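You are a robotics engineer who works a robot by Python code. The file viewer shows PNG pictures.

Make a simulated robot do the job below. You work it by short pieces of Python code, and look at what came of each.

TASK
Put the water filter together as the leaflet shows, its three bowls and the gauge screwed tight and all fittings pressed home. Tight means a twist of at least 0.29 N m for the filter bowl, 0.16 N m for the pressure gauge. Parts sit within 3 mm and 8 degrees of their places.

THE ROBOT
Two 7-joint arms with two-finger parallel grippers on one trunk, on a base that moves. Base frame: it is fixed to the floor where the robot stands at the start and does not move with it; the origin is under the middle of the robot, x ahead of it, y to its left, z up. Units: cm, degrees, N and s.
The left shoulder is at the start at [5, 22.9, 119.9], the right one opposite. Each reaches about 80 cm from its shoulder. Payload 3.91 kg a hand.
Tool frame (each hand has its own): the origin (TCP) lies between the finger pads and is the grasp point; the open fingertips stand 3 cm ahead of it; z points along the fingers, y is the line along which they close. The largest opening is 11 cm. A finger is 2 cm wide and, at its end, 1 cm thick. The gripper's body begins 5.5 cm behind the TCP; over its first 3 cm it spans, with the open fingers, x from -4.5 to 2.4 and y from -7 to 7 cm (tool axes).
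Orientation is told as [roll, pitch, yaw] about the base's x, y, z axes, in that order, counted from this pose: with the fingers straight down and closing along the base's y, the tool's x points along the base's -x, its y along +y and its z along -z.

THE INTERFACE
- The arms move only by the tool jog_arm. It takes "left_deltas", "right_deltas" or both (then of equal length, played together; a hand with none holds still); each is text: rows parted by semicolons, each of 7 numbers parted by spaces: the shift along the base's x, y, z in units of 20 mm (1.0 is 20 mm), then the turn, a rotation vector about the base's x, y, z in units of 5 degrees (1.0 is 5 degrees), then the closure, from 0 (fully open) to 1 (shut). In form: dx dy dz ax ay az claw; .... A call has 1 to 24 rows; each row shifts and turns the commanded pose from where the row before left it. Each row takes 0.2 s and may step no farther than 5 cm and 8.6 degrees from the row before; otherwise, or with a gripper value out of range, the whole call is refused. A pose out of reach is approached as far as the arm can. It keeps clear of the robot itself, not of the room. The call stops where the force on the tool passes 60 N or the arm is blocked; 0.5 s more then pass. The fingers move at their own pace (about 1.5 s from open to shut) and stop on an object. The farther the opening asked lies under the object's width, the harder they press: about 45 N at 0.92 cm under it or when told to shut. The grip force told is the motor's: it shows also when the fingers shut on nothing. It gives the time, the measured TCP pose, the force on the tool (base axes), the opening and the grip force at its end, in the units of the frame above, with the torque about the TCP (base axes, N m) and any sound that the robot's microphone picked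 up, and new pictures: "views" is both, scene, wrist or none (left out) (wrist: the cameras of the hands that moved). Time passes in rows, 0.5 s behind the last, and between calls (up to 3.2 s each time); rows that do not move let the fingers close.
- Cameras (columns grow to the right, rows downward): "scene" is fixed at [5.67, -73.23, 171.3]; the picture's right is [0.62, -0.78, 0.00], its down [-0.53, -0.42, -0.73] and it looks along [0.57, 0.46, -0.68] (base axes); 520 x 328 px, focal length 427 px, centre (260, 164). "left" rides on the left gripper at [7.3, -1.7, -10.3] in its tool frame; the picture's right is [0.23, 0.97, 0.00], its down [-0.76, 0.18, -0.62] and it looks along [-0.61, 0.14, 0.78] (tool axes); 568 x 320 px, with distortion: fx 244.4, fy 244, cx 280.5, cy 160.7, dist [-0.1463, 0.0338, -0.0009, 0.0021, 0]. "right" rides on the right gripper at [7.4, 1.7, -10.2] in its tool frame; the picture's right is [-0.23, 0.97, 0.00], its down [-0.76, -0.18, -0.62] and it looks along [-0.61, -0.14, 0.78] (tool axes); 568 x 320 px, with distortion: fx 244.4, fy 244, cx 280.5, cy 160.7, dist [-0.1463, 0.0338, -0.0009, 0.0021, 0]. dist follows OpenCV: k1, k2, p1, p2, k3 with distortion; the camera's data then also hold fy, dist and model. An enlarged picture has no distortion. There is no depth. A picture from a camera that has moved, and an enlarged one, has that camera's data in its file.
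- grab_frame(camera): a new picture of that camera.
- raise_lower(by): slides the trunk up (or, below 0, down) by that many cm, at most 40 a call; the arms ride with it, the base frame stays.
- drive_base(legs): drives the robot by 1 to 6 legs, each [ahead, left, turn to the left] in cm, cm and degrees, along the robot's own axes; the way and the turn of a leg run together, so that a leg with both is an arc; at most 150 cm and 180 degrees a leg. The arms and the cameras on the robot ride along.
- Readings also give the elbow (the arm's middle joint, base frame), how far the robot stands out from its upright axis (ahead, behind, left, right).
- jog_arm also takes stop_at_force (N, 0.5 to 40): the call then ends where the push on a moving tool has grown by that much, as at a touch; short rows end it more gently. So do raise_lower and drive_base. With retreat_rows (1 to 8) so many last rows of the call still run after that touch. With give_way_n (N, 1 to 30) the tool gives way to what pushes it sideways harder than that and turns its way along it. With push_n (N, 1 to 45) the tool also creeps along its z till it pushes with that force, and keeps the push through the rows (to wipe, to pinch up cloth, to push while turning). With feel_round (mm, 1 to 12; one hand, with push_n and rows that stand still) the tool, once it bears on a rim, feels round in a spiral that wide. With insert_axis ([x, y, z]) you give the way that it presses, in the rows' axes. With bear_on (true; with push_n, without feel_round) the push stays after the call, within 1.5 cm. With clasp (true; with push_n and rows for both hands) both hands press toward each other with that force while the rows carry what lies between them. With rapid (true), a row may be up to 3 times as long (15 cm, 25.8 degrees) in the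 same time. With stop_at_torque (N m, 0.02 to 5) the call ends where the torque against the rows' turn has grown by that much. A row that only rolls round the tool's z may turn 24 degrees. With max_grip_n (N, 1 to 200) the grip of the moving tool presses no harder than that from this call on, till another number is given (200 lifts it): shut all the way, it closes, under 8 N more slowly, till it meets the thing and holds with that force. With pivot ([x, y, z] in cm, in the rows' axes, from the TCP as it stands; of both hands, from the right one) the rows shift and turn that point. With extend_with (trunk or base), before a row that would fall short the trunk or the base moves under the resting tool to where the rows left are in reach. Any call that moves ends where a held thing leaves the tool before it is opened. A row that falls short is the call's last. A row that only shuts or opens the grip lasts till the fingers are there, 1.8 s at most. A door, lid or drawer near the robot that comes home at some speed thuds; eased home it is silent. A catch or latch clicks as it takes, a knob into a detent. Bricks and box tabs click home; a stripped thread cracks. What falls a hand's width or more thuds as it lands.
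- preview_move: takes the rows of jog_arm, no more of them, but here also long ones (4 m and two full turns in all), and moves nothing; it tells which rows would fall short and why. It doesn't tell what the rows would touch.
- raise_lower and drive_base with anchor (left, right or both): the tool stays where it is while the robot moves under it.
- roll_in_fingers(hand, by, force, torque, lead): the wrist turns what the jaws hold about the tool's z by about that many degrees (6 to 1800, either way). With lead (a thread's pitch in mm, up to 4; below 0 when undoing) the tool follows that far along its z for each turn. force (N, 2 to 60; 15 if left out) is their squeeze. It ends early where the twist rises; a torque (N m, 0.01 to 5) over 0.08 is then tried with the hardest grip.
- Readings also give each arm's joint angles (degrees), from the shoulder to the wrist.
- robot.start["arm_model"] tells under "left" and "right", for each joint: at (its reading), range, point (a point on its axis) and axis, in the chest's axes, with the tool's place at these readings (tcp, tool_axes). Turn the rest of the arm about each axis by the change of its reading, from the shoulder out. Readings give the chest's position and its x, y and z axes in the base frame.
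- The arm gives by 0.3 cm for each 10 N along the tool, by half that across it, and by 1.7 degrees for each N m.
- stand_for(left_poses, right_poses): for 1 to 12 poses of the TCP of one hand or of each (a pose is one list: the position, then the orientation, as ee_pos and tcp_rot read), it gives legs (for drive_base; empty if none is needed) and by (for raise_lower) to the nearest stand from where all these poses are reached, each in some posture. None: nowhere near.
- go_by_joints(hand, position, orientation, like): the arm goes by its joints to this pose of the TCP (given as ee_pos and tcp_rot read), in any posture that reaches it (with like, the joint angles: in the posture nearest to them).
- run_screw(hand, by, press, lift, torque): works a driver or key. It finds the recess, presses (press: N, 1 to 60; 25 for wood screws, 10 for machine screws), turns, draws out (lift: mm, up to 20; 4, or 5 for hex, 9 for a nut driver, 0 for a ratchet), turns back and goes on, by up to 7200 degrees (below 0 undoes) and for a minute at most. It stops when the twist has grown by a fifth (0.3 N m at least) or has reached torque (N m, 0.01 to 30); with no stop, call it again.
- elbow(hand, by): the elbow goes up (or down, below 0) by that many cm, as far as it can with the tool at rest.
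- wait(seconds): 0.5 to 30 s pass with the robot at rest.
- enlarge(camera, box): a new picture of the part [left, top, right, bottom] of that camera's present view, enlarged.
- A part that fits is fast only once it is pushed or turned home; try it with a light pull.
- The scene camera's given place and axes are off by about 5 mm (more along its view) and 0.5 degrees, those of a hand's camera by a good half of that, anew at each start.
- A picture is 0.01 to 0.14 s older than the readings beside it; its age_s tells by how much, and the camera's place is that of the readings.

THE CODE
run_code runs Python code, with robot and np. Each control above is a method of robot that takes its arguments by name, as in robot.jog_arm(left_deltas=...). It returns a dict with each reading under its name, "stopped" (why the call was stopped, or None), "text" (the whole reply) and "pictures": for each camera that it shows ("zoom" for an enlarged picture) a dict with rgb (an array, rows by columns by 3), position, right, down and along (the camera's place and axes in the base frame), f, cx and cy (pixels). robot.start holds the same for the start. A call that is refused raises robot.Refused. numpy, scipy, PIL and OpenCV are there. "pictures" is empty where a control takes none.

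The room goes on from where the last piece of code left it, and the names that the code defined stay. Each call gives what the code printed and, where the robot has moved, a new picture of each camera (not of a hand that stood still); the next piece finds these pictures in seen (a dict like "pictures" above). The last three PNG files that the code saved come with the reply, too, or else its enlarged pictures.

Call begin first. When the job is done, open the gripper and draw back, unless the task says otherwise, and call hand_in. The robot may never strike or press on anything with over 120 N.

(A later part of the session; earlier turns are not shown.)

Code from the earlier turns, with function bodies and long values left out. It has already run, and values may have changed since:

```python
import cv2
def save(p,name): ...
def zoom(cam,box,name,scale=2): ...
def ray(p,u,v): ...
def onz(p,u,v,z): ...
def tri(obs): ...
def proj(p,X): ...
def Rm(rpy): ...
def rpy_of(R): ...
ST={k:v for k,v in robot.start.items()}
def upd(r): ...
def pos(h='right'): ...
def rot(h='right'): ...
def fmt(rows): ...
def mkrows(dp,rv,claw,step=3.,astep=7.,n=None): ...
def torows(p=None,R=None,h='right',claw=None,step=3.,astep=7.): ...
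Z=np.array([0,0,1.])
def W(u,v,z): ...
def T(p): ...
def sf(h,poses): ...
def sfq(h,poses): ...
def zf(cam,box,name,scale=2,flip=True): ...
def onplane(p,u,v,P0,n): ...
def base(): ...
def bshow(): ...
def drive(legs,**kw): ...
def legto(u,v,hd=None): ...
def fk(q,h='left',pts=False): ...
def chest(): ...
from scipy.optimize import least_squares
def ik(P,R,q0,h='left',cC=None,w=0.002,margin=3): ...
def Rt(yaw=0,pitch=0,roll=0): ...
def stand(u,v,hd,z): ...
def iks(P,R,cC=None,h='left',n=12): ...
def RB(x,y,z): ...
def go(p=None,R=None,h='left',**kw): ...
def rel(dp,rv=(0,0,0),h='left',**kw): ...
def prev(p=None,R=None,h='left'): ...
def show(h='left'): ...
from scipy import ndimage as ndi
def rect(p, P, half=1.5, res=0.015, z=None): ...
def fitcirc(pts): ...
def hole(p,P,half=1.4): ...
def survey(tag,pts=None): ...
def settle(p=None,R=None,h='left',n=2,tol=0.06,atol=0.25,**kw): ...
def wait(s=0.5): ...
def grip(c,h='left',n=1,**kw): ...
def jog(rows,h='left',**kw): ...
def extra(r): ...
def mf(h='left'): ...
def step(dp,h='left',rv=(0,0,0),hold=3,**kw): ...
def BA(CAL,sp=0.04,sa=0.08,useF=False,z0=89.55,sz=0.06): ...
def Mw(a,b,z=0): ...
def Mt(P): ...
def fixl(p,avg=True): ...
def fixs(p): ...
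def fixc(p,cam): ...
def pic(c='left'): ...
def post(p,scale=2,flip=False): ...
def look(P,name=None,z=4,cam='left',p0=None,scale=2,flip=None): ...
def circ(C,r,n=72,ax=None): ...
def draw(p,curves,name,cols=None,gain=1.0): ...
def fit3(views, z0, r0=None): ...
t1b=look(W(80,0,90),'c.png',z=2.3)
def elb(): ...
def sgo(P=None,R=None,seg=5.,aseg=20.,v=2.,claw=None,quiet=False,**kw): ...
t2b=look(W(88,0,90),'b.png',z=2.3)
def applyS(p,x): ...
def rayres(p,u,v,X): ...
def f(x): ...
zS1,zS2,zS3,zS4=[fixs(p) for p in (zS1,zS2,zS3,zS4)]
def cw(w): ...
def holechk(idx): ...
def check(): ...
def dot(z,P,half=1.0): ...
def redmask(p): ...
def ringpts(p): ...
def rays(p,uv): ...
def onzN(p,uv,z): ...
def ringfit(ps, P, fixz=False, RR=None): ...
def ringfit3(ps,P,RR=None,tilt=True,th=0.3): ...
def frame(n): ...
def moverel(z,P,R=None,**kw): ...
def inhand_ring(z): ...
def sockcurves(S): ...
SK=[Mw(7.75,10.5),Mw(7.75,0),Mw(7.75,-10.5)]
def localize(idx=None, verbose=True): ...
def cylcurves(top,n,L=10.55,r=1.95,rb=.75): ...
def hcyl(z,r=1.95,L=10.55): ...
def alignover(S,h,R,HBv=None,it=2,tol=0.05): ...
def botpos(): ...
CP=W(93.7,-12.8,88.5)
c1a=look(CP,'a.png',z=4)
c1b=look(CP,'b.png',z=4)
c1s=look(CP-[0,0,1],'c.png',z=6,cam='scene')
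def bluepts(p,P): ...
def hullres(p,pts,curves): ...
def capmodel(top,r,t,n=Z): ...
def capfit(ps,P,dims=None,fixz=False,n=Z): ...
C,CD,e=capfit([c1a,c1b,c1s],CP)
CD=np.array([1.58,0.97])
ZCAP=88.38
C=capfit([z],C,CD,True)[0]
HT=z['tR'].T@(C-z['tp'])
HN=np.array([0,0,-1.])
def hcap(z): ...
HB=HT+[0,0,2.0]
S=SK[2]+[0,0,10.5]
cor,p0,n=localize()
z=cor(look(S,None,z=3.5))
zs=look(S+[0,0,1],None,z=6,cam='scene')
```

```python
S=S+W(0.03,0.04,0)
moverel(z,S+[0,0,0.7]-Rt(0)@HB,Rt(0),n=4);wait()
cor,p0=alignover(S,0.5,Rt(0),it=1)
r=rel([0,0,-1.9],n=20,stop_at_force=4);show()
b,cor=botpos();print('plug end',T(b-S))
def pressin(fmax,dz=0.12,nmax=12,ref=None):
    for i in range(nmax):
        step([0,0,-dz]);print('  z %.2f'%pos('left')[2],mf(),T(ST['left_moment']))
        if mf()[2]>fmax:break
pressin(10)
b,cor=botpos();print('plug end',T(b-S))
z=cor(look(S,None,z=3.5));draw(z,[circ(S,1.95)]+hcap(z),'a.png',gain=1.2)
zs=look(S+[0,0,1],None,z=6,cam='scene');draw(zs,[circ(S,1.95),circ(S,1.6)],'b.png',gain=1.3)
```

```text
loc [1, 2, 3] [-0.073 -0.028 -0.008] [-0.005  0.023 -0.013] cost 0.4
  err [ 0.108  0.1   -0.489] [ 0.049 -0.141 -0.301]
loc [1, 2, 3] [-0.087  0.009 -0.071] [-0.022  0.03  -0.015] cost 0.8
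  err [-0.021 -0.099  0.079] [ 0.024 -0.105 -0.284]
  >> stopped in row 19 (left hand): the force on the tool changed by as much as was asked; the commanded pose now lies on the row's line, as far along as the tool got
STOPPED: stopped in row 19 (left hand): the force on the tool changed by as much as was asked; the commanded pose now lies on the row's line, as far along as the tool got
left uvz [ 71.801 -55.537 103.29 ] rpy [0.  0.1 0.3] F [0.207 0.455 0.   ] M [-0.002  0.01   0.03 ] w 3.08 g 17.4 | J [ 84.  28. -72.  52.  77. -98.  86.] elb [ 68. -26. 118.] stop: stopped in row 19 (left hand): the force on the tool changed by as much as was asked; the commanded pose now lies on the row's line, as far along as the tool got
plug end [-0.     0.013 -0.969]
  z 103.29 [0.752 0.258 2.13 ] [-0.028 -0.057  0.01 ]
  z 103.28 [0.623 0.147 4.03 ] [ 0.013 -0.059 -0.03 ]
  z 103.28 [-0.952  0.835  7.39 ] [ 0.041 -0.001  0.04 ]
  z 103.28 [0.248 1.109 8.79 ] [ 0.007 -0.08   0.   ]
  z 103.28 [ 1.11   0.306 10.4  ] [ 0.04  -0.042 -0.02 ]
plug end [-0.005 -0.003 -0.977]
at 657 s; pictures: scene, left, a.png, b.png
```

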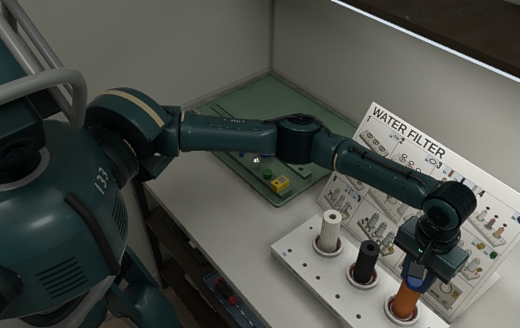

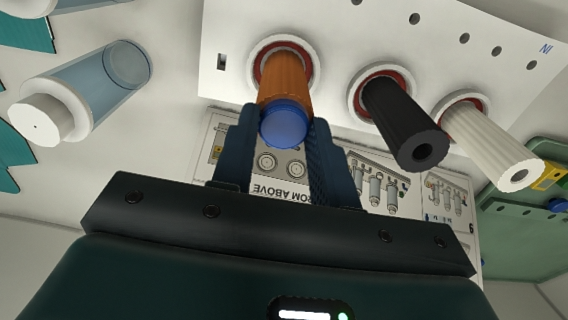

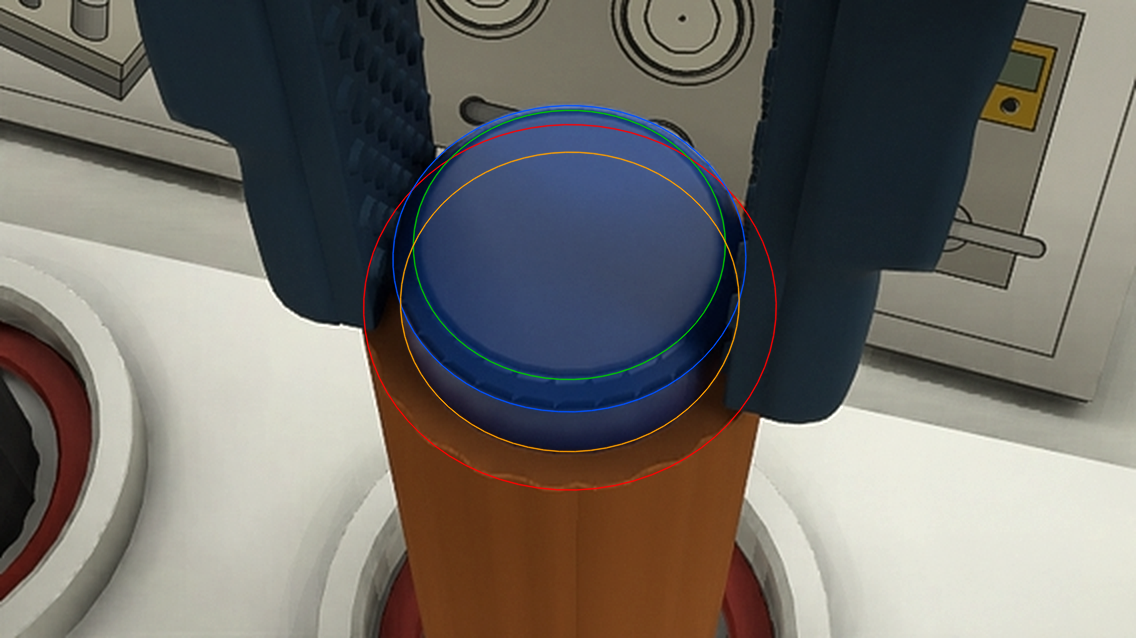

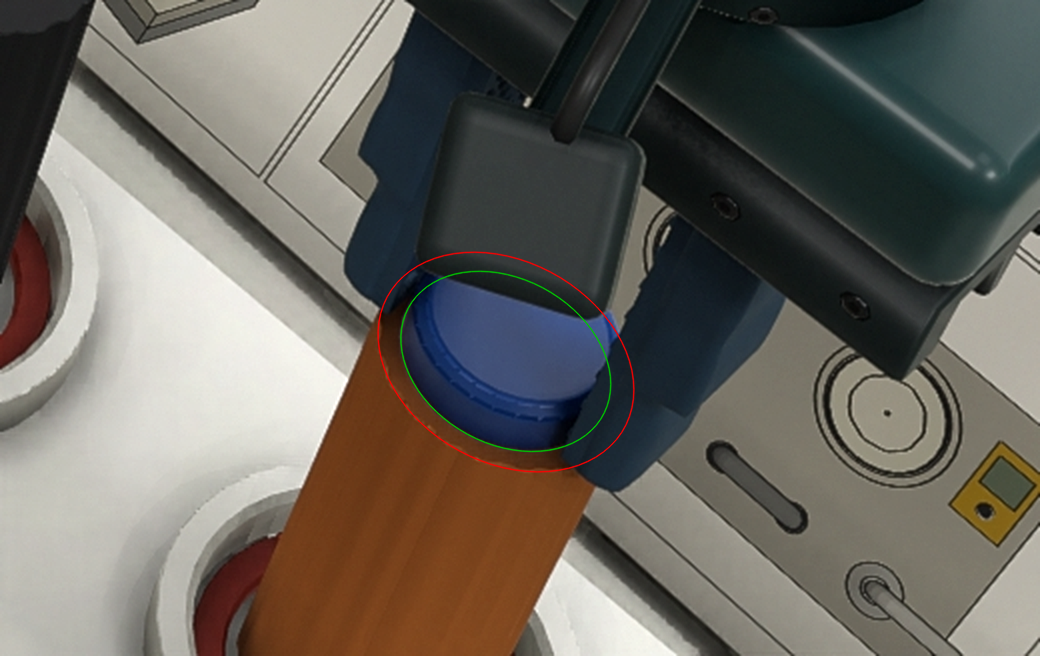

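```python
def presstop(P,F=20):
    # fingers open around the part: rise, shut, press on its top at P, rise
    rel([0,0,P[2]+3+1.0-pos('left')[2]],step=1.0);grip(1.0,n=2)
    r=rel([0,0,-1.6],n=12,stop_at_force=4);z0=pos('left')[2]
    for i in range(8):
        step([0,0,-0.2])
        if mf()[2]>F:break
    print('press: tip z %.2f -> %.2f'%(z0-3,pos('left')[2]-3),mf())
    rel([0,0,3.5],step=0.7)
step([0,0,0.4]);grip(cw(4.8),n=2)
presstop(S+[0,0,1.0])
sgo(W(72,-45,109),claw=cw(4.8));sgo(W(78,-24,109))
drive([legto(22,-5)]);show()
CP=W(104,0.65,ZCAP)
sgo(W(95,-4,104),Rt(0));sgo(CP+[0,0,10],Rt(0));sgo(CP+[0,0,4.5],Rt(0));wait()
z=look(CP,None,z=3.5);C=capfit([z],CP,CD,True);print(T(C[0]),C[2]);C=C[0];draw(z,capmodel(C,*CD),'a.png',gain=1.5)
```

```text
>> stopped in row 11 (left hand): the force on the tool changed by as much as was asked; the commanded pose now lies on the row's line, as far along as the tool got
STOPPED: stopped in row 11 (left hand): the force on the tool changed by as much as was asked; the commanded pose now lies on the row's line, as far along as the tool got
press: tip z 101.31 -> 101.30 [ 2.554  0.91  25.14 ]
left uvz [ 72.044 -44.723 108.84 ] rpy [ 0.1 -0.1 -0.1] F [0.488 0.107 0.   ] M [-0.014  0.017 -0.01 ] w 4.76 g 0.0 | J [  87.   49.  -71.   83.   86. -107.   96.] elb [ 73. -16. 120.] stop: None
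left uvz [ 78.066 -24.334 108.75 ] rpy [ 0.2  0.  -0.1] F [-0.01  0.51 -0.3 ] M [ 0.043 -0.011 -0.01 ] w 4.76 g 0.1 | J [  80.   87.  -65.  107.   94. -105.   84.] elb [ 73.   4. 120.] stop: None
base [ 20.64  -9.88 -76.3 ] uv [22.28  -5.217] hd -63.9 chest [ 22.16   -4.906 119.99 ] out [42.4, 29.5, 59.5, 58.4] trunk [-42.0, 8.3]
left uvz [ 79.098 -17.431 108.84 ] rpy [ 0.2  0.  -0.1] F [0.088 0.531 0.9  ] M [-0.011 -0.043 -0.01 ] w 4.76 g 0.0 | J [  80.   87.  -65.  107.   94. -105.   84.] elb [ 74.  11. 120.] stop: None
left uvz [ 95.003  -4.177 103.95 ] rpy [ 0.3  0.1 -0.1] F [-0.736  0.555 -0.1  ] M [0.005 0.022 0.   ] w 4.76 g 0.1 | J [ 71.  96. -69.  76.  91. -93.  44.] elb [ 72.  15. 121.] stop: None
left uvz [103.869   0.486  98.56 ] rpy [-0.2 -0.2 -0.1] F [-0.553  0.186  0.3  ] M [-0.002  0.01  -0.01 ] w 4.76 g 0.1 | J [ 69.  82. -69.  38.  88. -88.  19.] elb [ 75.   9. 119.] stop: None
left uvz [104.125   1.136  92.85 ] rpy [-0.1 -0.2  0.5] F [0.555 0.736 0.7  ] M [-0.057  0.028  0.02 ] w 4.76 g 0.0 | J [ 60.  79. -70.  33.  95. -80.  17.] elb [ 75.   7. 117.] stop: None
[104.186   0.743  88.38 ] 0.010218042764421308
at 692 s; pictures: scene, right, left, a.png
```

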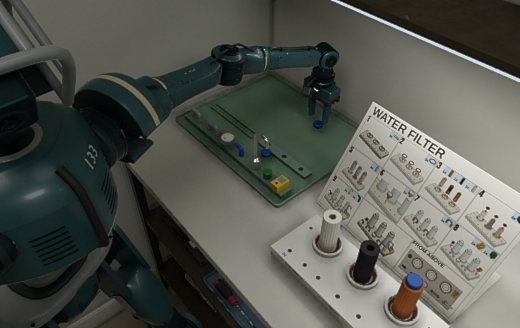

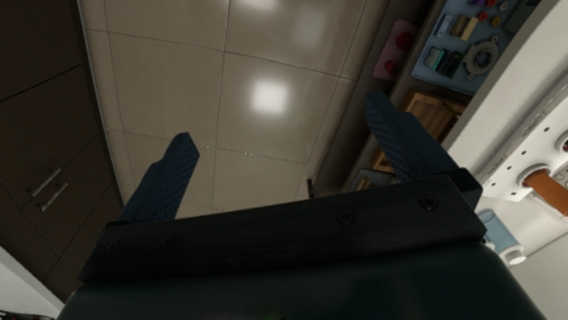

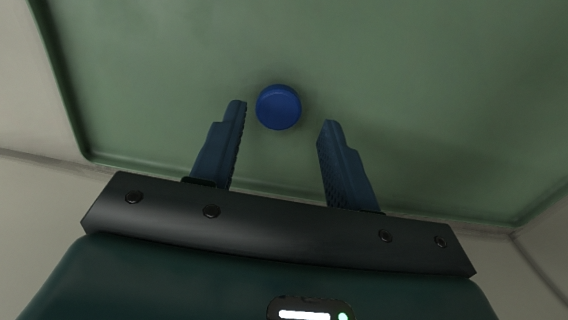

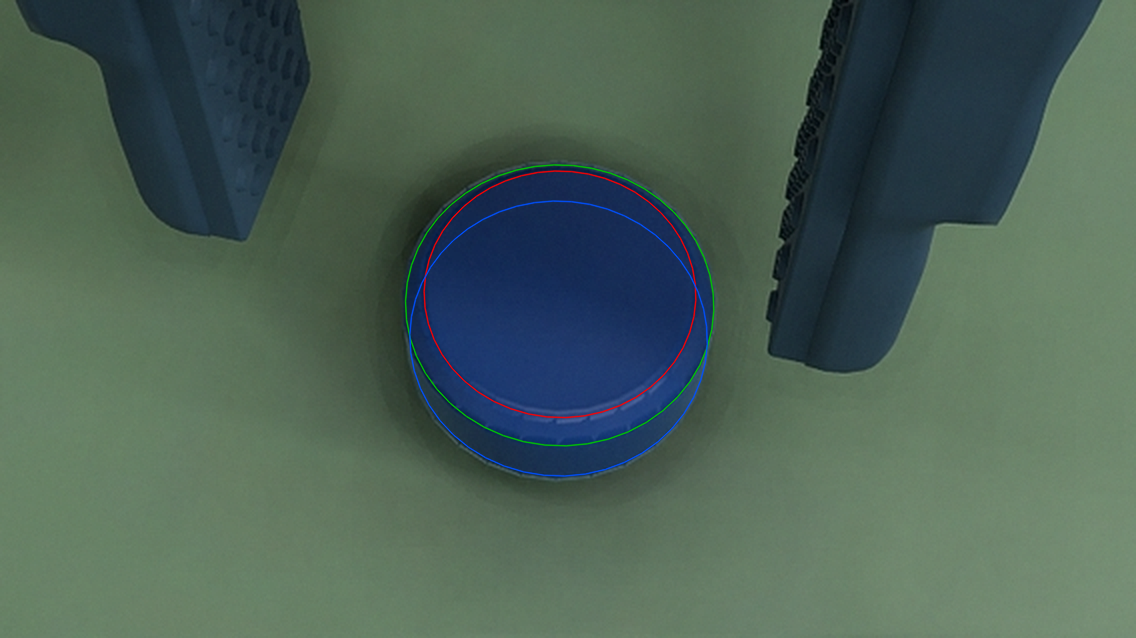

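```python
moverel(z,C+[0,0,2.2],Rt(0),claw=cw(4.6),step=0.5,stop_at_force=3);wait();show()
z=look(C,None,z=3.5);C=capfit([z],C,CD,True)[0];HT=z['tR'].T@(C-z['tp']);print(HT)
grip(1.0,n=2,max_grip_n=20);show()
assert 2.9<ST['left_width']<3.3
rel([0,0,3],step=0.6);wait()
HT[1]=0;HB=HT+[0,0,2.0]
z=look(pos('left')+rot('left')@HT,None,z=4);draw(z,hcap(z),'c.png',gain=1.5)
sgo(W(101,-2,103));sgo(W(88,-12,106));sgo(W(76,-22,109))
S=SK[1]+[0,0,10.53]
sgo(S+[0,0,3.9]-Rt(0)@HB,Rt(0));wait()
cor,p0,n=localize()
z=cor(look(S,None,z=3.5));draw(z,[circ(S,1.95),circ(S,.87),[S]],'a.png',gain=2.0)
zs=look(S+[0,0,1],None,z=6,cam='scene');draw(zs,[circ(S,1.95),circ(S,.87)]+hcap(z),'b.png',gain=1.6)
```

```text
left uvz [104.1     0.414  90.5  ] rpy [ 0.2  0.2 -0.2] F [-0.729 -0.877 -0.1  ] M [-0.016  0.027 -0.01 ] w 4.55 g 0.1 | J [ 58.  75. -69.  27.  95. -79.  14.] elb [ 75.   5. 116.] stop: None
[0.066 0.176 2.093]
left uvz [104.118   0.377  90.47 ] rpy [ 0.2  0.2 -0.2] F [-0.369 -0.184  0.3  ] M [-0.002  0.01   0.   ] w 3.1 g 17.4 | J [ 58.  75. -69.  27.  95. -79.  14.] elb [ 75.   5. 116.] stop: None
left uvz [100.911  -1.987 103.06 ] rpy [ 0.3  0.2 -0.2] F [ 0.25  0.26 -0.1 ] M [-0.005 -0.022  0.01 ] w 3.1 g 17.6 | J [ 69.  88. -62.  54.  85. -95.  30.] elb [ 74.  11. 120.] stop: None
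left uvz [ 88.2   -12.164 105.9  ] rpy [ 0.2  0.2 -0.2] F [ 0.639 -0.576 -0.9  ] M [ 0.01   0.002 -0.01 ] w 3.1 g 17.0 | J [ 67.  92. -59.  92.  91. -98.  63.] elb [ 73.  14. 121.] stop: None
left uvz [ 75.861 -21.706 109.16 ] rpy [ 0.3  0.2 -0.2] F [ 1.074  0.236 -0.6  ] M [0.001 0.041 0.02 ] w 3.1 g 18.1 | J [  71.   78.  -54.  108.   92. -108.   93.] elb [ 75.   7. 119.] stop: None
left uvz [ 71.712 -45.216 107.89 ] rpy [0. 0. 0.] F [-0.141  0.174  0.2  ] M [-0.017 -0.014  0.02 ] w 3.1 g 17.6 | J [  88.   35.  -71.   65.   81. -105.   93.] elb [ 71. -16. 119.] stop: None
loc [0, 1] [-0.003 -0.016 -0.006] [-0.006  0.002 -0.017] cost 0.1
at 713 s; pictures: scene, left, c.png, a.png, b.png
```

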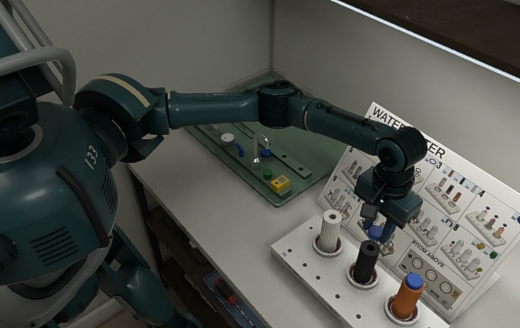

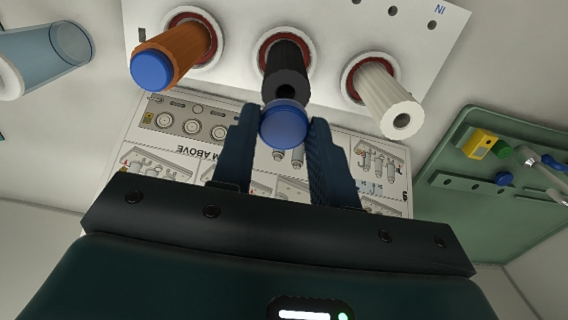

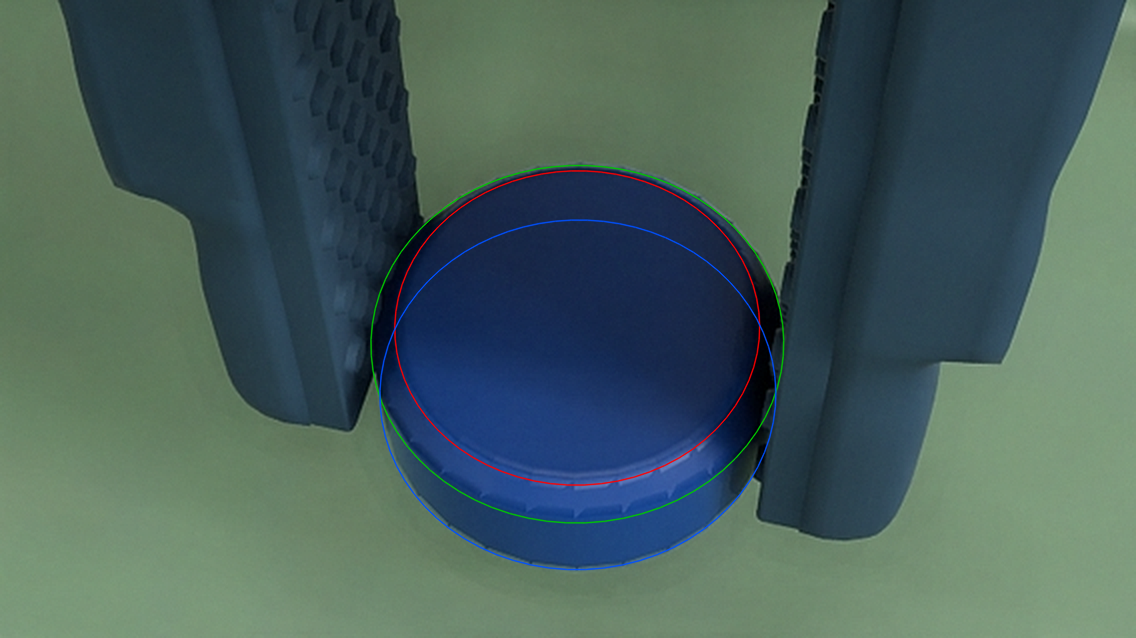

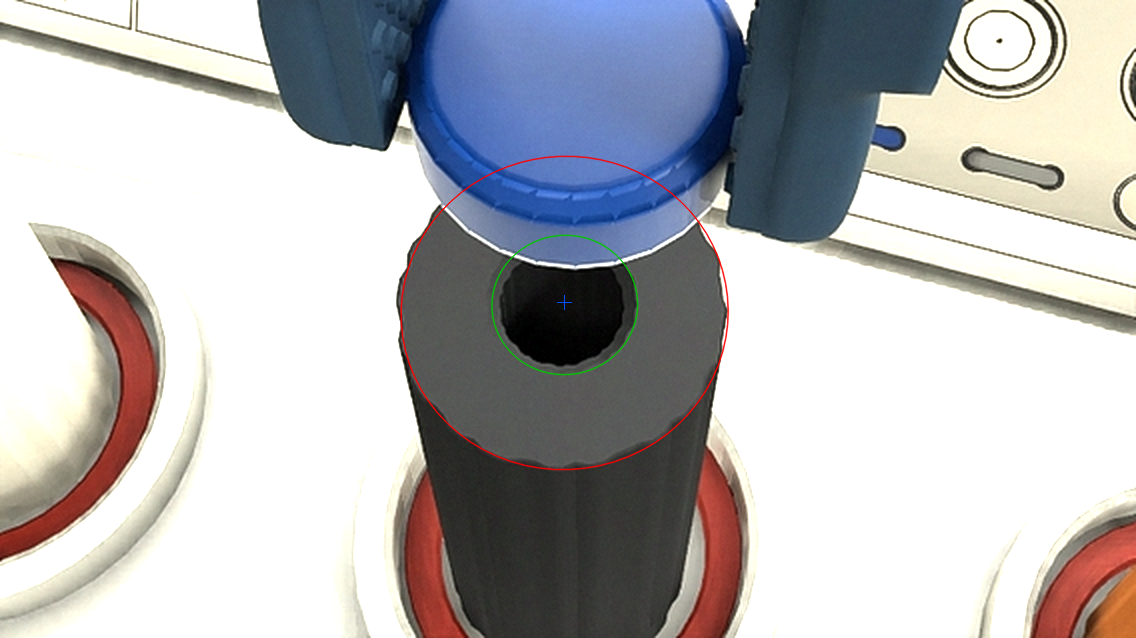

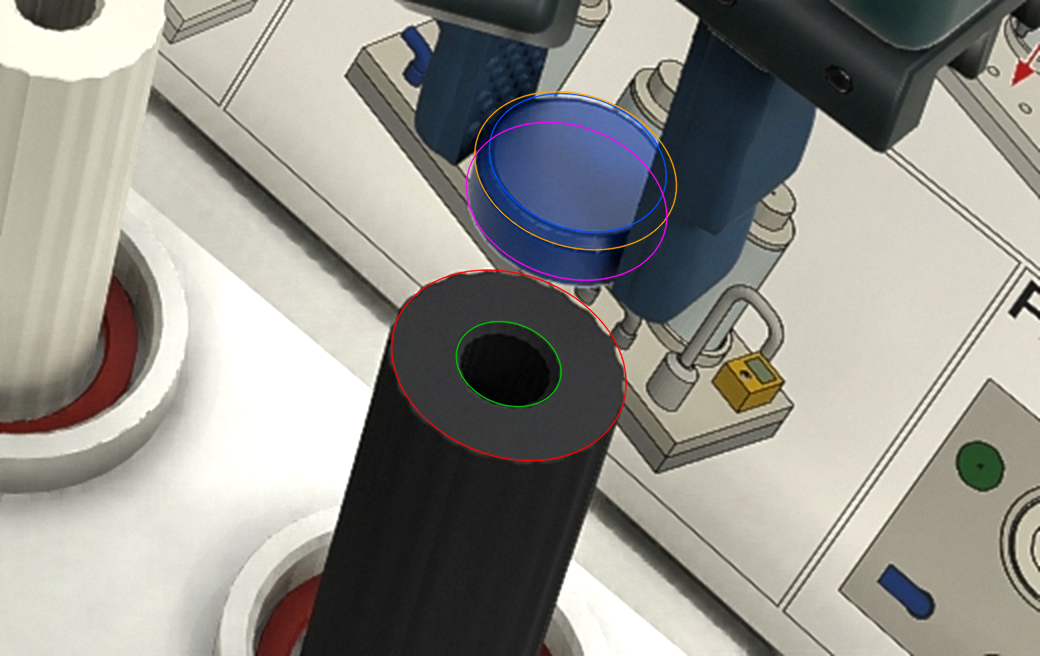

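```python
S=S+W(0.0,0.02,0)
moverel(z,S+[0,0,0.7]-Rt(0)@HB,Rt(0),n=4);wait()
cor,p0=alignover(S,0.5,Rt(0),it=1)
e=S-(p0['tp']+p0['tR']@HB)
r=rel([e[0],e[1],0],n=1)
r=rel([0,0,-1.9],n=20,stop_at_force=4);show()
pressin(6)
b,cor=botpos();print('plug end',T(b-S))
assert b[2]-S[2]<-0.8
step([0,0,0.3]);grip(cw(4.8),n=2)
presstop(S+[0,0,1.1])
zs=look(S+[0,0,1],None,z=4,cam='scene');draw(zs,[circ(S,1.95),circ(S,1.6),circ(SK[2]+[0,0,10.53],1.6)],'b.png',gain=1.3)
```

```text
loc [0, 1] [-0.068 -0.009 -0.018] [-0.004  0.021 -0.018] cost 0.4
  err [-0.05   0.118 -0.267] [ 0.071 -0.001  0.064]
loc [0, 1] [-0.038  0.026 -0.012] [ 0.003  0.011 -0.014] cost 0.2
  err [ 0.076  0.03  -0.155] [0.025 0.021 0.076]
  >> stopped in row 20 (left hand): the force on the tool changed by as much as was asked; the commanded pose now lies on the row's line, as far along as the tool got
STOPPED: stopped in row 20 (left hand): the force on the tool changed by as much as was asked; the commanded pose now lies on the row's line, as far along as the tool got
left uvz [ 71.584 -44.957 103.26 ] rpy [0. 0. 0.] F [-0.498  0.402 -0.2  ] M [-0.002  0.01  -0.01 ] w 3.1 g 17.3 | J [  83.   36.  -72.   68.   79. -101.   93.] elb [ 71. -15. 117.] stop: stopped in row 20 (left hand): the force on the tool changed by as much as was asked; the commanded pose now lies on the row's line, as far along as the tool got
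  z 103.25 [0.428 1.22  3.91 ] [ 0.059  0.013 -0.02 ]
  z 103.25 [0.524 0.177 5.39 ] [ 0.098  0.021 -0.01 ]
  z 103.25 [-0.461  1.26   7.14 ] [0.121 0.057 0.   ]
plug end [-0.05  -0.004 -0.961]
  >> stopped in row 12 (left hand): the force on the tool changed by as much as was asked; the commanded pose now lies on the row's line, as far along as the tool got
STOPPED: stopped in row 12 (left hand): the force on the tool changed by as much as was asked; the commanded pose now lies on the row's line, as far along as the tool got
press: tip z 101.25 -> 101.12 [ 1.324 -0.528 23.35 ]
at 741 s; pictures: scene, left, b.png
```

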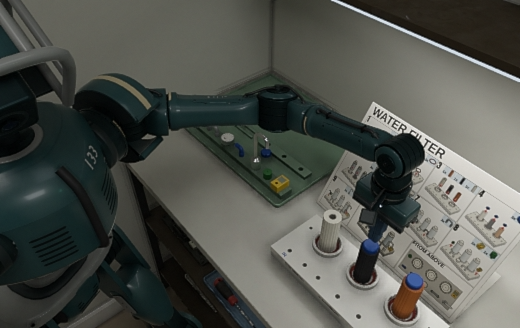

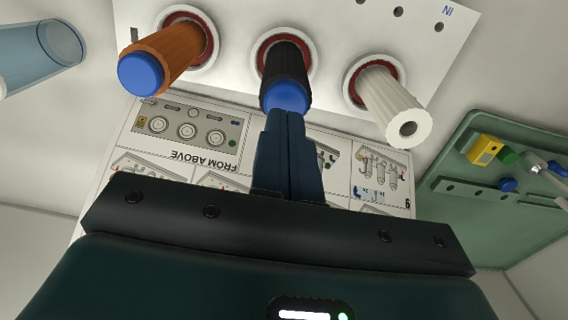

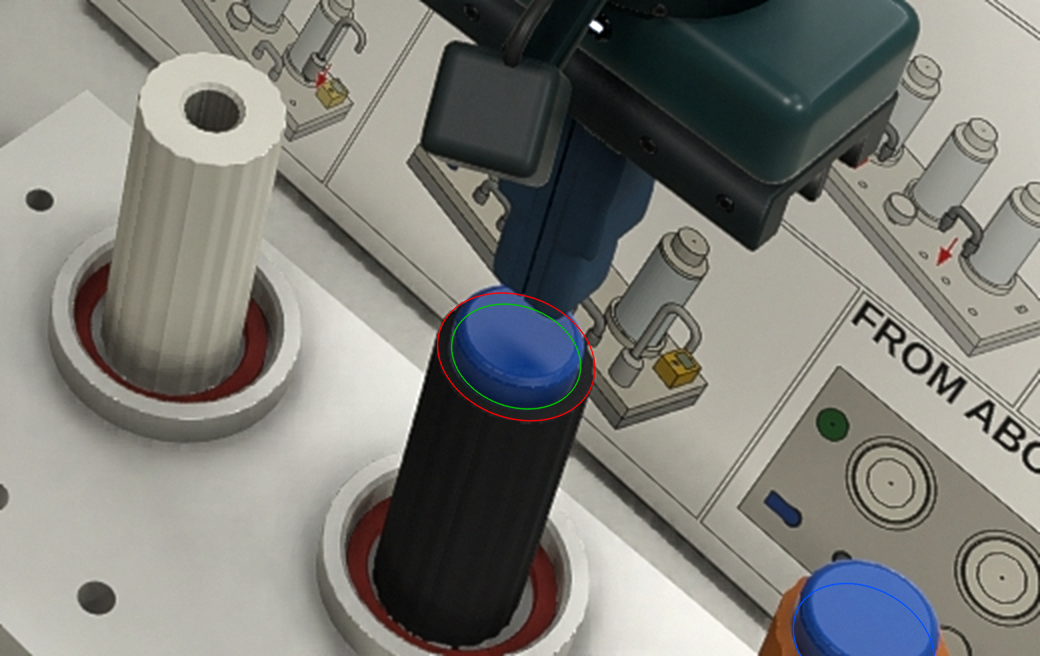

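```python
for k,o in {'collar top':[(t1b,616,386),(zS1,624,377)],'spout end':[(t1b,728,338),(zS1,699,313)],'arc top':[(t1b,610,265),(zS1,655,228)]}.items():
    X,e=tri(o);print(k,T(X),e)
print('capF',T(onz(t2b,513,505,ZCAP)))
sgo(W(72,-40,110),claw=cw(4.8));sgo(W(80,-18,110));sgo(W(88,-4,107),Rt(-60))
prev(W(88,3,106),Rt(-160))
```

```text
collar top [76.389 -2.291 91.742] [0.01, 0.01]
spout end [76.406 -7.017 98.472] [0.05, 0.05]
arc top [ 76.424  -4.434 101.189] [0.06, 0.06]
capF [82.466  0.577 88.38 ]
left uvz [ 71.825 -39.815 110.03 ] rpy [0.1 0.1 0.3] F [ 0.434 -0.109  0.7  ] M [-0.025 -0.026  0.   ] w 4.76 g 0.1 | J [  90.   45.  -73.   79.   87. -107.   98.] elb [ 74. -11. 120.] stop: None
left uvz [ 79.878 -18.089 110.1  ] rpy [0.  0.3 0.3] F [-0.127  1.508 -0.6  ] M [-0.008 -0.012 -0.02 ] w 4.76 g 0.1 | J [  84.   85.  -66.  104.   94. -107.   83.] elb [ 74.  10. 120.] stop: None
left uvz [ 88.119  -4.022 106.94 ] rpy [ -0.2  -0.4 -60. ] F [-1.063  0.176 -1.1  ] M [ 0.031 -0.003  0.01 ] w 4.76 g 0.1 | J [ 80. 105. -71.  96.  94. -99.  -4.] elb [ 70.  19. 121.] stop: None
every row is in reach
at 752 s; pictures: scene, left
```

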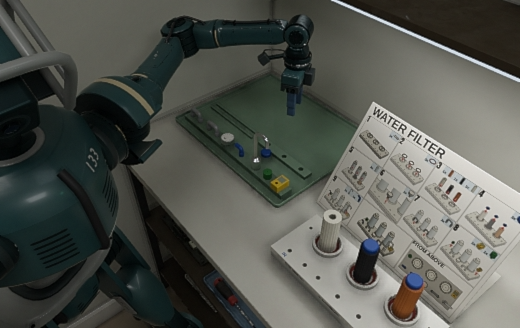

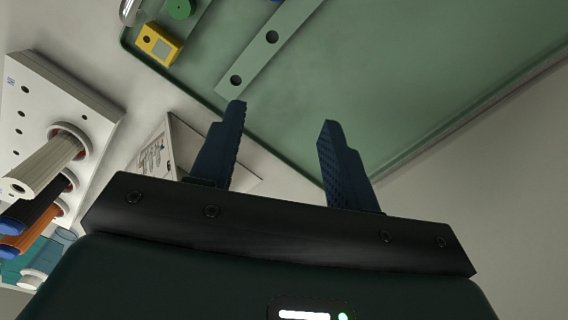

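```python
Rc=Rt(-170);CP=W(82.47,0.58,ZCAP)
sgo(W(86,1,106),Rt(-120));sgo(W(85,1,104),Rc);sgo(W(85,1,94),Rc,stop_at_force=4);wait()
z=look(CP,None,z=3.5);C=capfit([z],CP,CD,True);print(T(C[0]),C[2]);C=C[0]
moverel(z,C+[0,0,4.3],Rc,step=0.5,stop_at_force=3);wait();show()
z=look(CP,None,z=3.5);C=capfit([z],CP,CD,True);print(T(C[0]),C[2]);C=C[0];draw(z,capmodel(C,*CD),'a.png',gain=1.5)
zs=look(W(79,-1,96),'b.png',z=4,cam='scene')
```

```text
left uvz [ 85.972   0.994 106.02 ] rpy [   0.2    0.2 -120.2] F [ 0.238 -0.152 -0.5  ] M [-0.002  0.01   0.01 ] w 4.76 g 0.0 | J [ 84. 115. -77. 102.  94. -96. -68.] elb [ 66.  23. 122.] stop: None
left uvz [ 84.99   0.85 104.06] rpy [   0.     0.  -169.9] F [-0.348 -0.281  0.5  ] M [ 0.025  0.026 -0.02 ] w 4.76 g 0.0 | J [  82.  116.  -79.  105.   94.  -93. -116.] elb [ 65.  24. 121.] stop: None
left uvz [84.966  0.958 94.05 ] rpy [   0.     0.1 -169.8] F [ 0.432 -1.031  0.3  ] M [-0.004  0.02  -0.04 ] w 4.76 g 0.0 | J [  78.  114.  -94.  105.   91.  -74. -116.] elb [ 66.  23. 121.] stop: None
[82.411  0.764 88.38 ] 0.022635791250644636
left uvz [82.269  0.559 92.68 ] rpy [   0.     0.1 -170.4] F [-0.867  0.219  0.4  ] M [ 0.012 -0.008  0.01 ] w 4.76 g 0.0 | J [  77.  116.  -96.  110.   89.  -71. -112.] elb [ 66.  23. 121.] stop: None
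[82.453  0.777 88.38 ] 0.020786935266431723
at 767 s; pictures: scene, left, a.png, b.png
```

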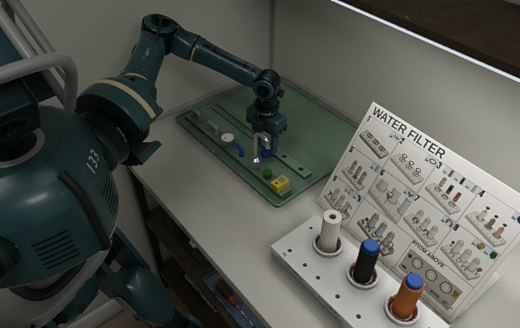

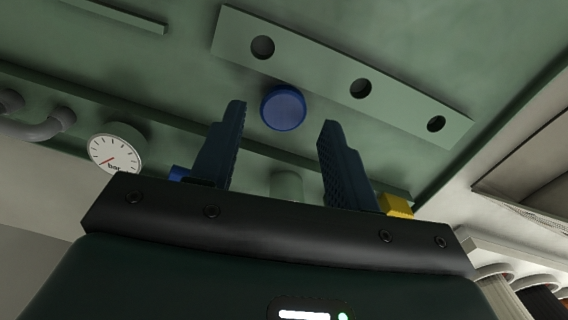

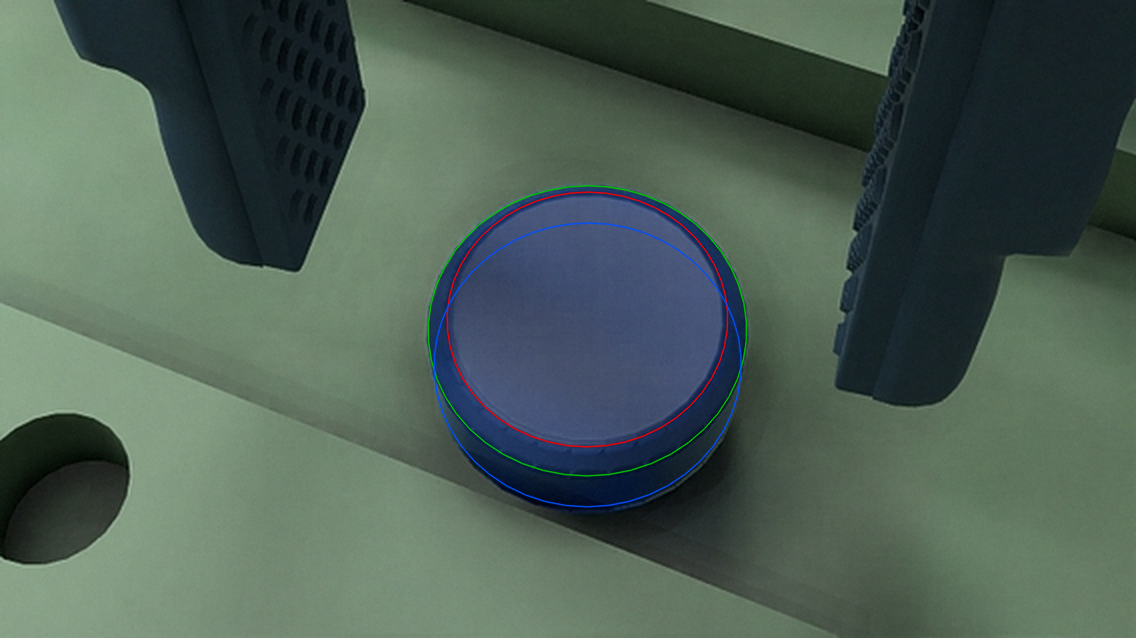

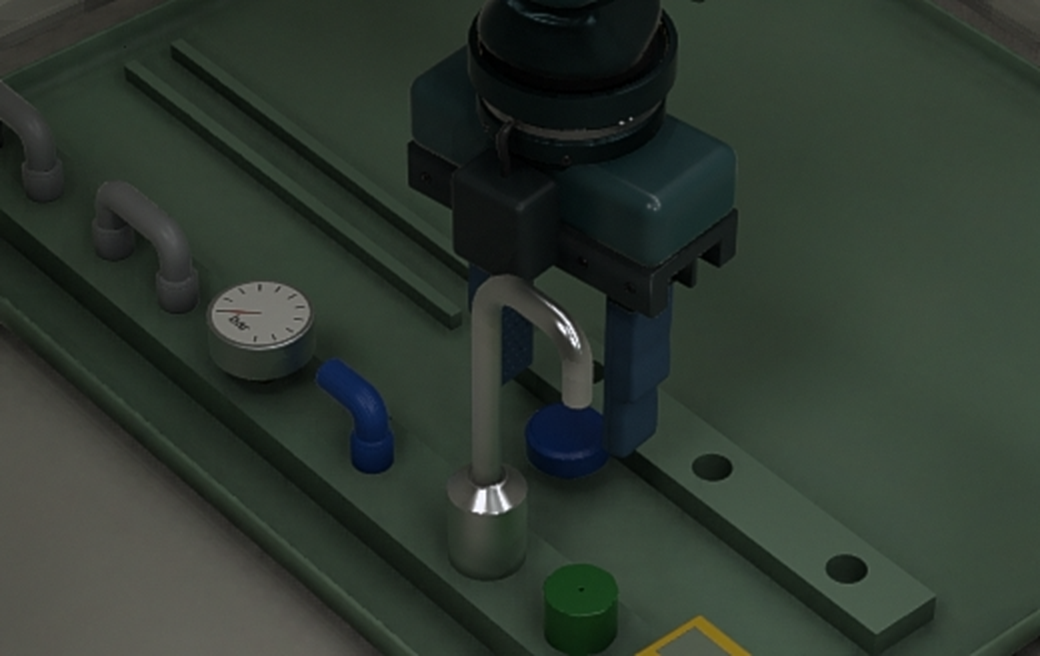

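```python
moverel(z,C+[0,0,2.25],Rc,claw=cw(4.6),step=0.4,stop_at_force=3);wait();show()
z=look(C,None,z=3.5);Cf=capfit([z],C,CD,False);print(T(Cf[0]));C=capfit([z],C,CD,True)[0];HT=z['tR'].T@(C-z['tp']);print(HT,z['tR'].T@(Cf[0]-z['tp']))
grip(1.0,n=2,max_grip_n=20);show()
assert 2.9<ST['left_width']<3.3
rel([0,0,2.5],step=0.6);rel(W(3,0.5,1),step=1);wait()
HT[1]=0;HB=HT+[0,0,2.0]
z=look(pos('left')+rot('left')@HT,None,z=4);draw(z,hcap(z),'c.png',gain=1.5)
sgo(W(87,0,107));sgo(W(87,-8,107),Rt(-90));sgo(W(84,-16,109),Rt(-20));sgo(W(76,-24,109),Rt(0))
S=SK[0]+[0,0,10.53]
sgo(S+[0,0,3.9]-Rt(0)@HB,Rt(0));wait()
cor,p0,n=localize()
z=cor(look(S,None,z=3.5));draw(z,[circ(S,1.95),circ(S,.87),[S]],'a.png',gain=1.0)
zs=look(S+[0,0,1],None,z=6,cam='scene');draw(zs,[circ(S,1.95),circ(S,.87)]+hcap(z),'b.png',gain=1.2)
```

```text
left uvz [82.51   0.909 90.6  ] rpy [   0.     0.1 -169.8] F [ 0.238 -0.152 -0.2  ] M [ 0.002 -0.01  -0.01 ] w 4.62 g 0.0 | J [  77.  115.  -99.  109.   88.  -68. -112.] elb [ 66.  23. 121.] stop: None
[82.34   0.718 88.177]
[-0.107  0.105  2.179] [-0.239  0.151  2.382]
left uvz [82.521  0.901 90.6  ] rpy [   0.3   -0.2 -169.6] F [ 0.129 -0.586  0.   ] M [-0.008 -0.012  0.01 ] w 3.08 g 16.4 | J [  77.  115.  -99.  109.   89.  -68. -112.] elb [ 66.  23. 121.] stop: None
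left uvz [ 86.886   0.049 107.07 ] rpy [   0.3   -0.2 -169.6] F [-0.303  0.445  0.4  ] M [0.008 0.012 0.   ] w 3.08 g 17.1 | J [  80.  113.  -74.  100.   95.  -96. -118.] elb [ 67.  22. 123.] stop: None
left uvz [ 86.902  -7.893 106.98 ] rpy [ -0.1  -0.2 -90.3] F [-1.053 -0.334  0.   ] M [ 0.002 -0.01   0.02 ] w 3.08 g 16.8 | J [ 76. 101. -68.  97.  94. -98. -29.] elb [ 71.  17. 122.] stop: None
left uvz [ 84.166 -16.174 108.99 ] rpy [ -0.1   0.1 -20.1] F [-0.281  0.348  0.   ] M [-0.035 -0.028  0.01 ] w 3.08 g 17.0 | J [  76.   87.  -61.   97.   91. -105.   54.] elb [ 74.  11. 120.] stop: None
left uvz [ 76.033 -23.839 108.82 ] rpy [-0.1  0.   0.2] F [0.369 0.184 1.2  ] M [ 0.01   0.002 -0.04 ] w 3.08 g 17.1 | J [  76.   75.  -60.  105.   91. -107.   94.] elb [ 76.   5. 119.] stop: None
left uvz [ 71.43  -34.527 108.11 ] rpy [0.  0.  0.2] F [ 0.01 -0.51  0.2 ] M [-0.027 -0.016  0.01 ] w 3.08 g 17.4 | J [  82.   55.  -66.   94.   86. -107.  102.] elb [ 75.  -6. 119.] stop: None
loc [7] [ 0.071 -0.039  0.01 ] [-0.017 -0.021 -0.01 ] cost 0.4
at 792 s; pictures: scene, left, c.png, a.png, b.png
```

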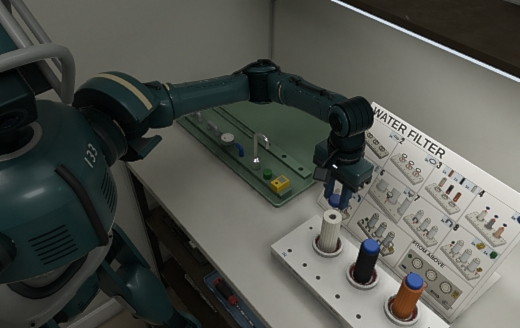

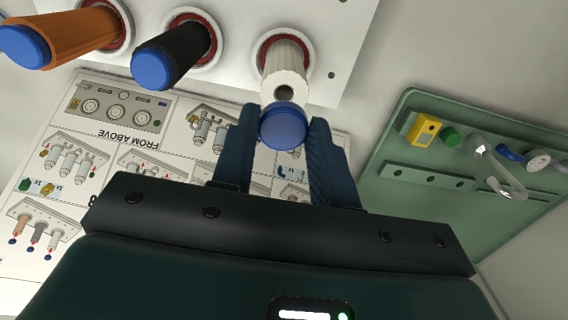

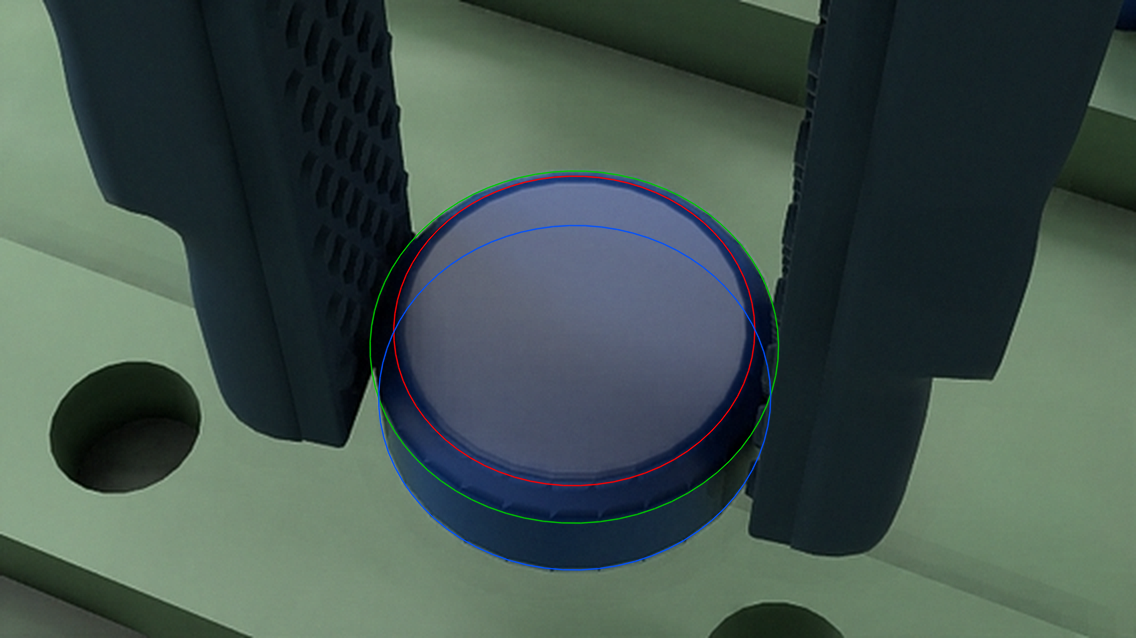

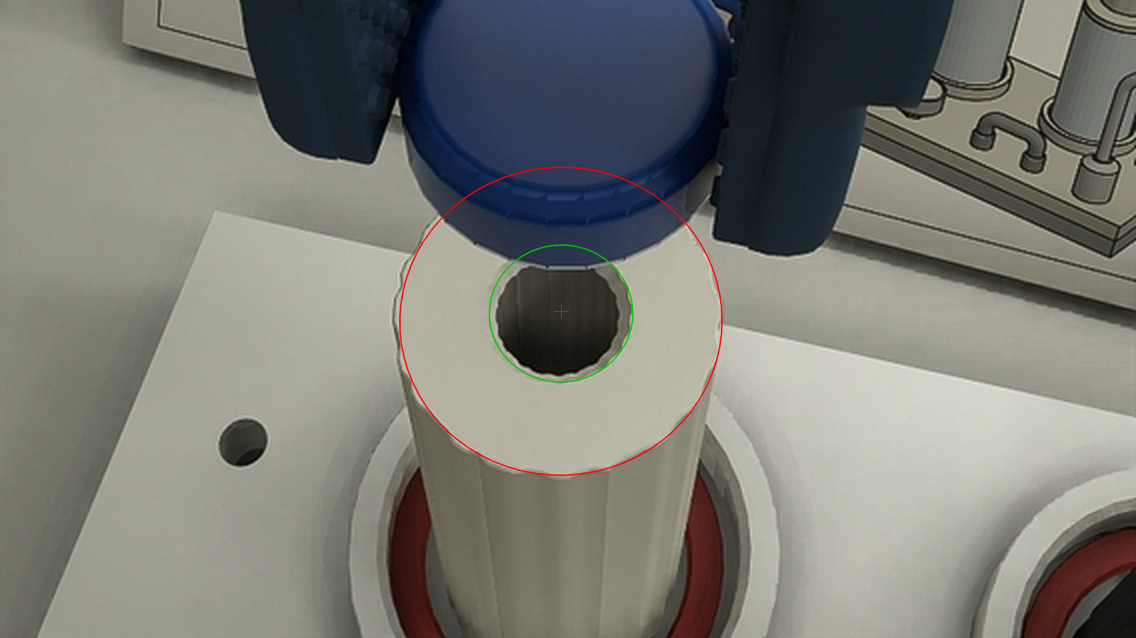

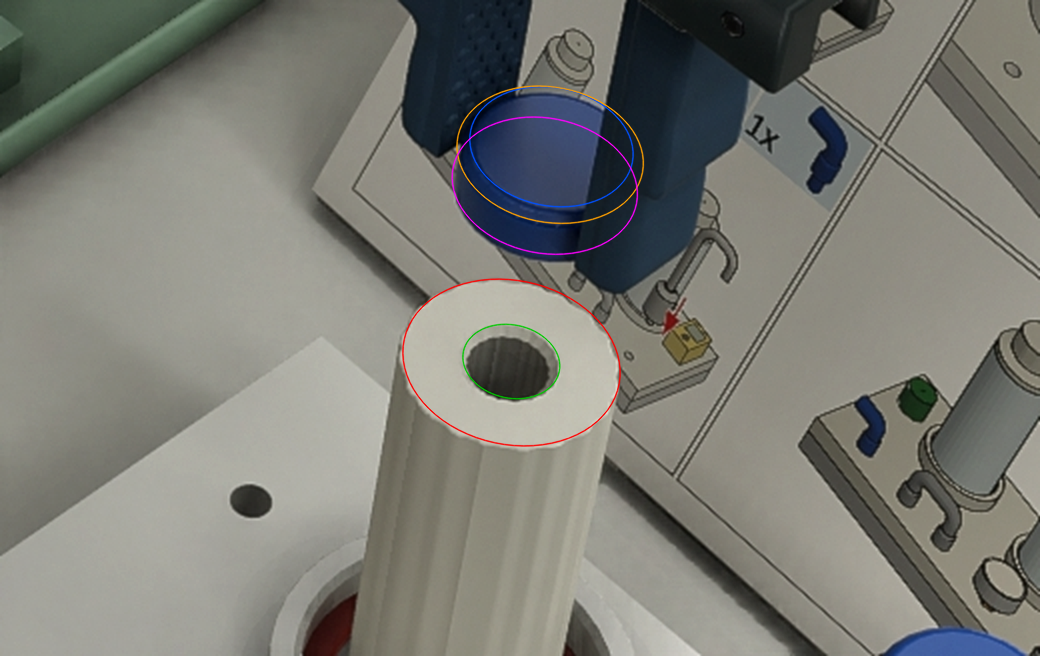

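```python
S=S+W(-0.01,0.04,0)
moverel(z,S+[0,0,0.7]-Rt(0)@HB,Rt(0),n=4);wait()
cor,p0=alignover(S,0.5,Rt(0),it=1)
e=S-(p0['tp']+p0['tR']@HB)
r=rel([e[0],e[1],0],n=1)
r=rel([0,0,-1.9],n=20,stop_at_force=4);show()
pressin(6)
b,cor=botpos();print('plug end',T(b-S))
assert b[2]-S[2]<-0.75
step([0,0,0.3]);grip(cw(4.8),n=2)
presstop(S+[0,0,1.1])
sgo(W(63,-36,109),Rt(0,-15));wait()
z=look(SK[1]+[0,0,7],'a.png',z=1.5)
zs=look(SK[1]+[0,0,6],'b.png',z=2.5,cam='scene')
```

```text
loc [7] [ 0.016 -0.03  -0.004] [-0.01  -0.002 -0.004] cost 0.1
  err [-0.124  0.039 -0.204] [-0.371 -0.314  0.27 ]
loc [7] [ 0.027 -0.029  0.   ] [-0.01  -0.006 -0.005] cost 0.1
  err [-0.063 -0.079 -0.052] [ 0.128 -0.026  0.295]
  >> stopped in row 19 (left hand): the force on the tool changed by as much as was asked; the commanded pose now lies on the row's line, as far along as the tool got
STOPPED: stopped in row 19 (left hand): the force on the tool changed by as much as was asked; the commanded pose now lies on the row's line, as far along as the tool got
left uvz [ 71.449 -34.472 103.35 ] rpy [-0.1  0.  -0.3] F [-0.055 -0.217  0.6  ] M [ 0.026 -0.025 -0.04 ] w 3.08 g 16.8 | J [  78.   56.  -70.   95.   84. -101.  101.] elb [ 75.  -6. 117.] stop: stopped in row 19 (left hand): the force on the tool changed by as much as was asked; the commanded pose now lies on the row's line, as far along as the tool got
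  z 103.35 [0.887 0.574 2.72 ] [ 0.05 -0.04 -0.02]
  z 103.35 [0.661 0.207 4.29 ] [ 0.078 -0.075 -0.02 ]
  z 103.35 [0.692 0.203 6.99 ] [ 0.103 -0.049 -0.02 ]
plug end [-0.068 -0.06  -0.895]
  >> stopped in row 9 (left hand): the force on the tool changed by as much as was asked; the commanded pose now lies on the row's line, as far along as the tool got
STOPPED: stopped in row 9 (left hand): the force on the tool changed by as much as was asked; the commanded pose now lies on the row's line, as far along as the tool got
press: tip z 101.19 -> 101.18 [ 1.395  1.525 21.7  ]
left uvz [ 63.068 -36.263 109.   ] rpy [  0.1 -15.    0.1] F [ 0.498 -0.402 -0.4  ] M [0.015 0.024 0.   ] w 0.01 g 0.0 | J [  98.   46.  -88.  107.   85. -104.  123.] elb [ 74. -11. 124.] stop: None
at 820 s; pictures: scene, left, a.png, b.png
```

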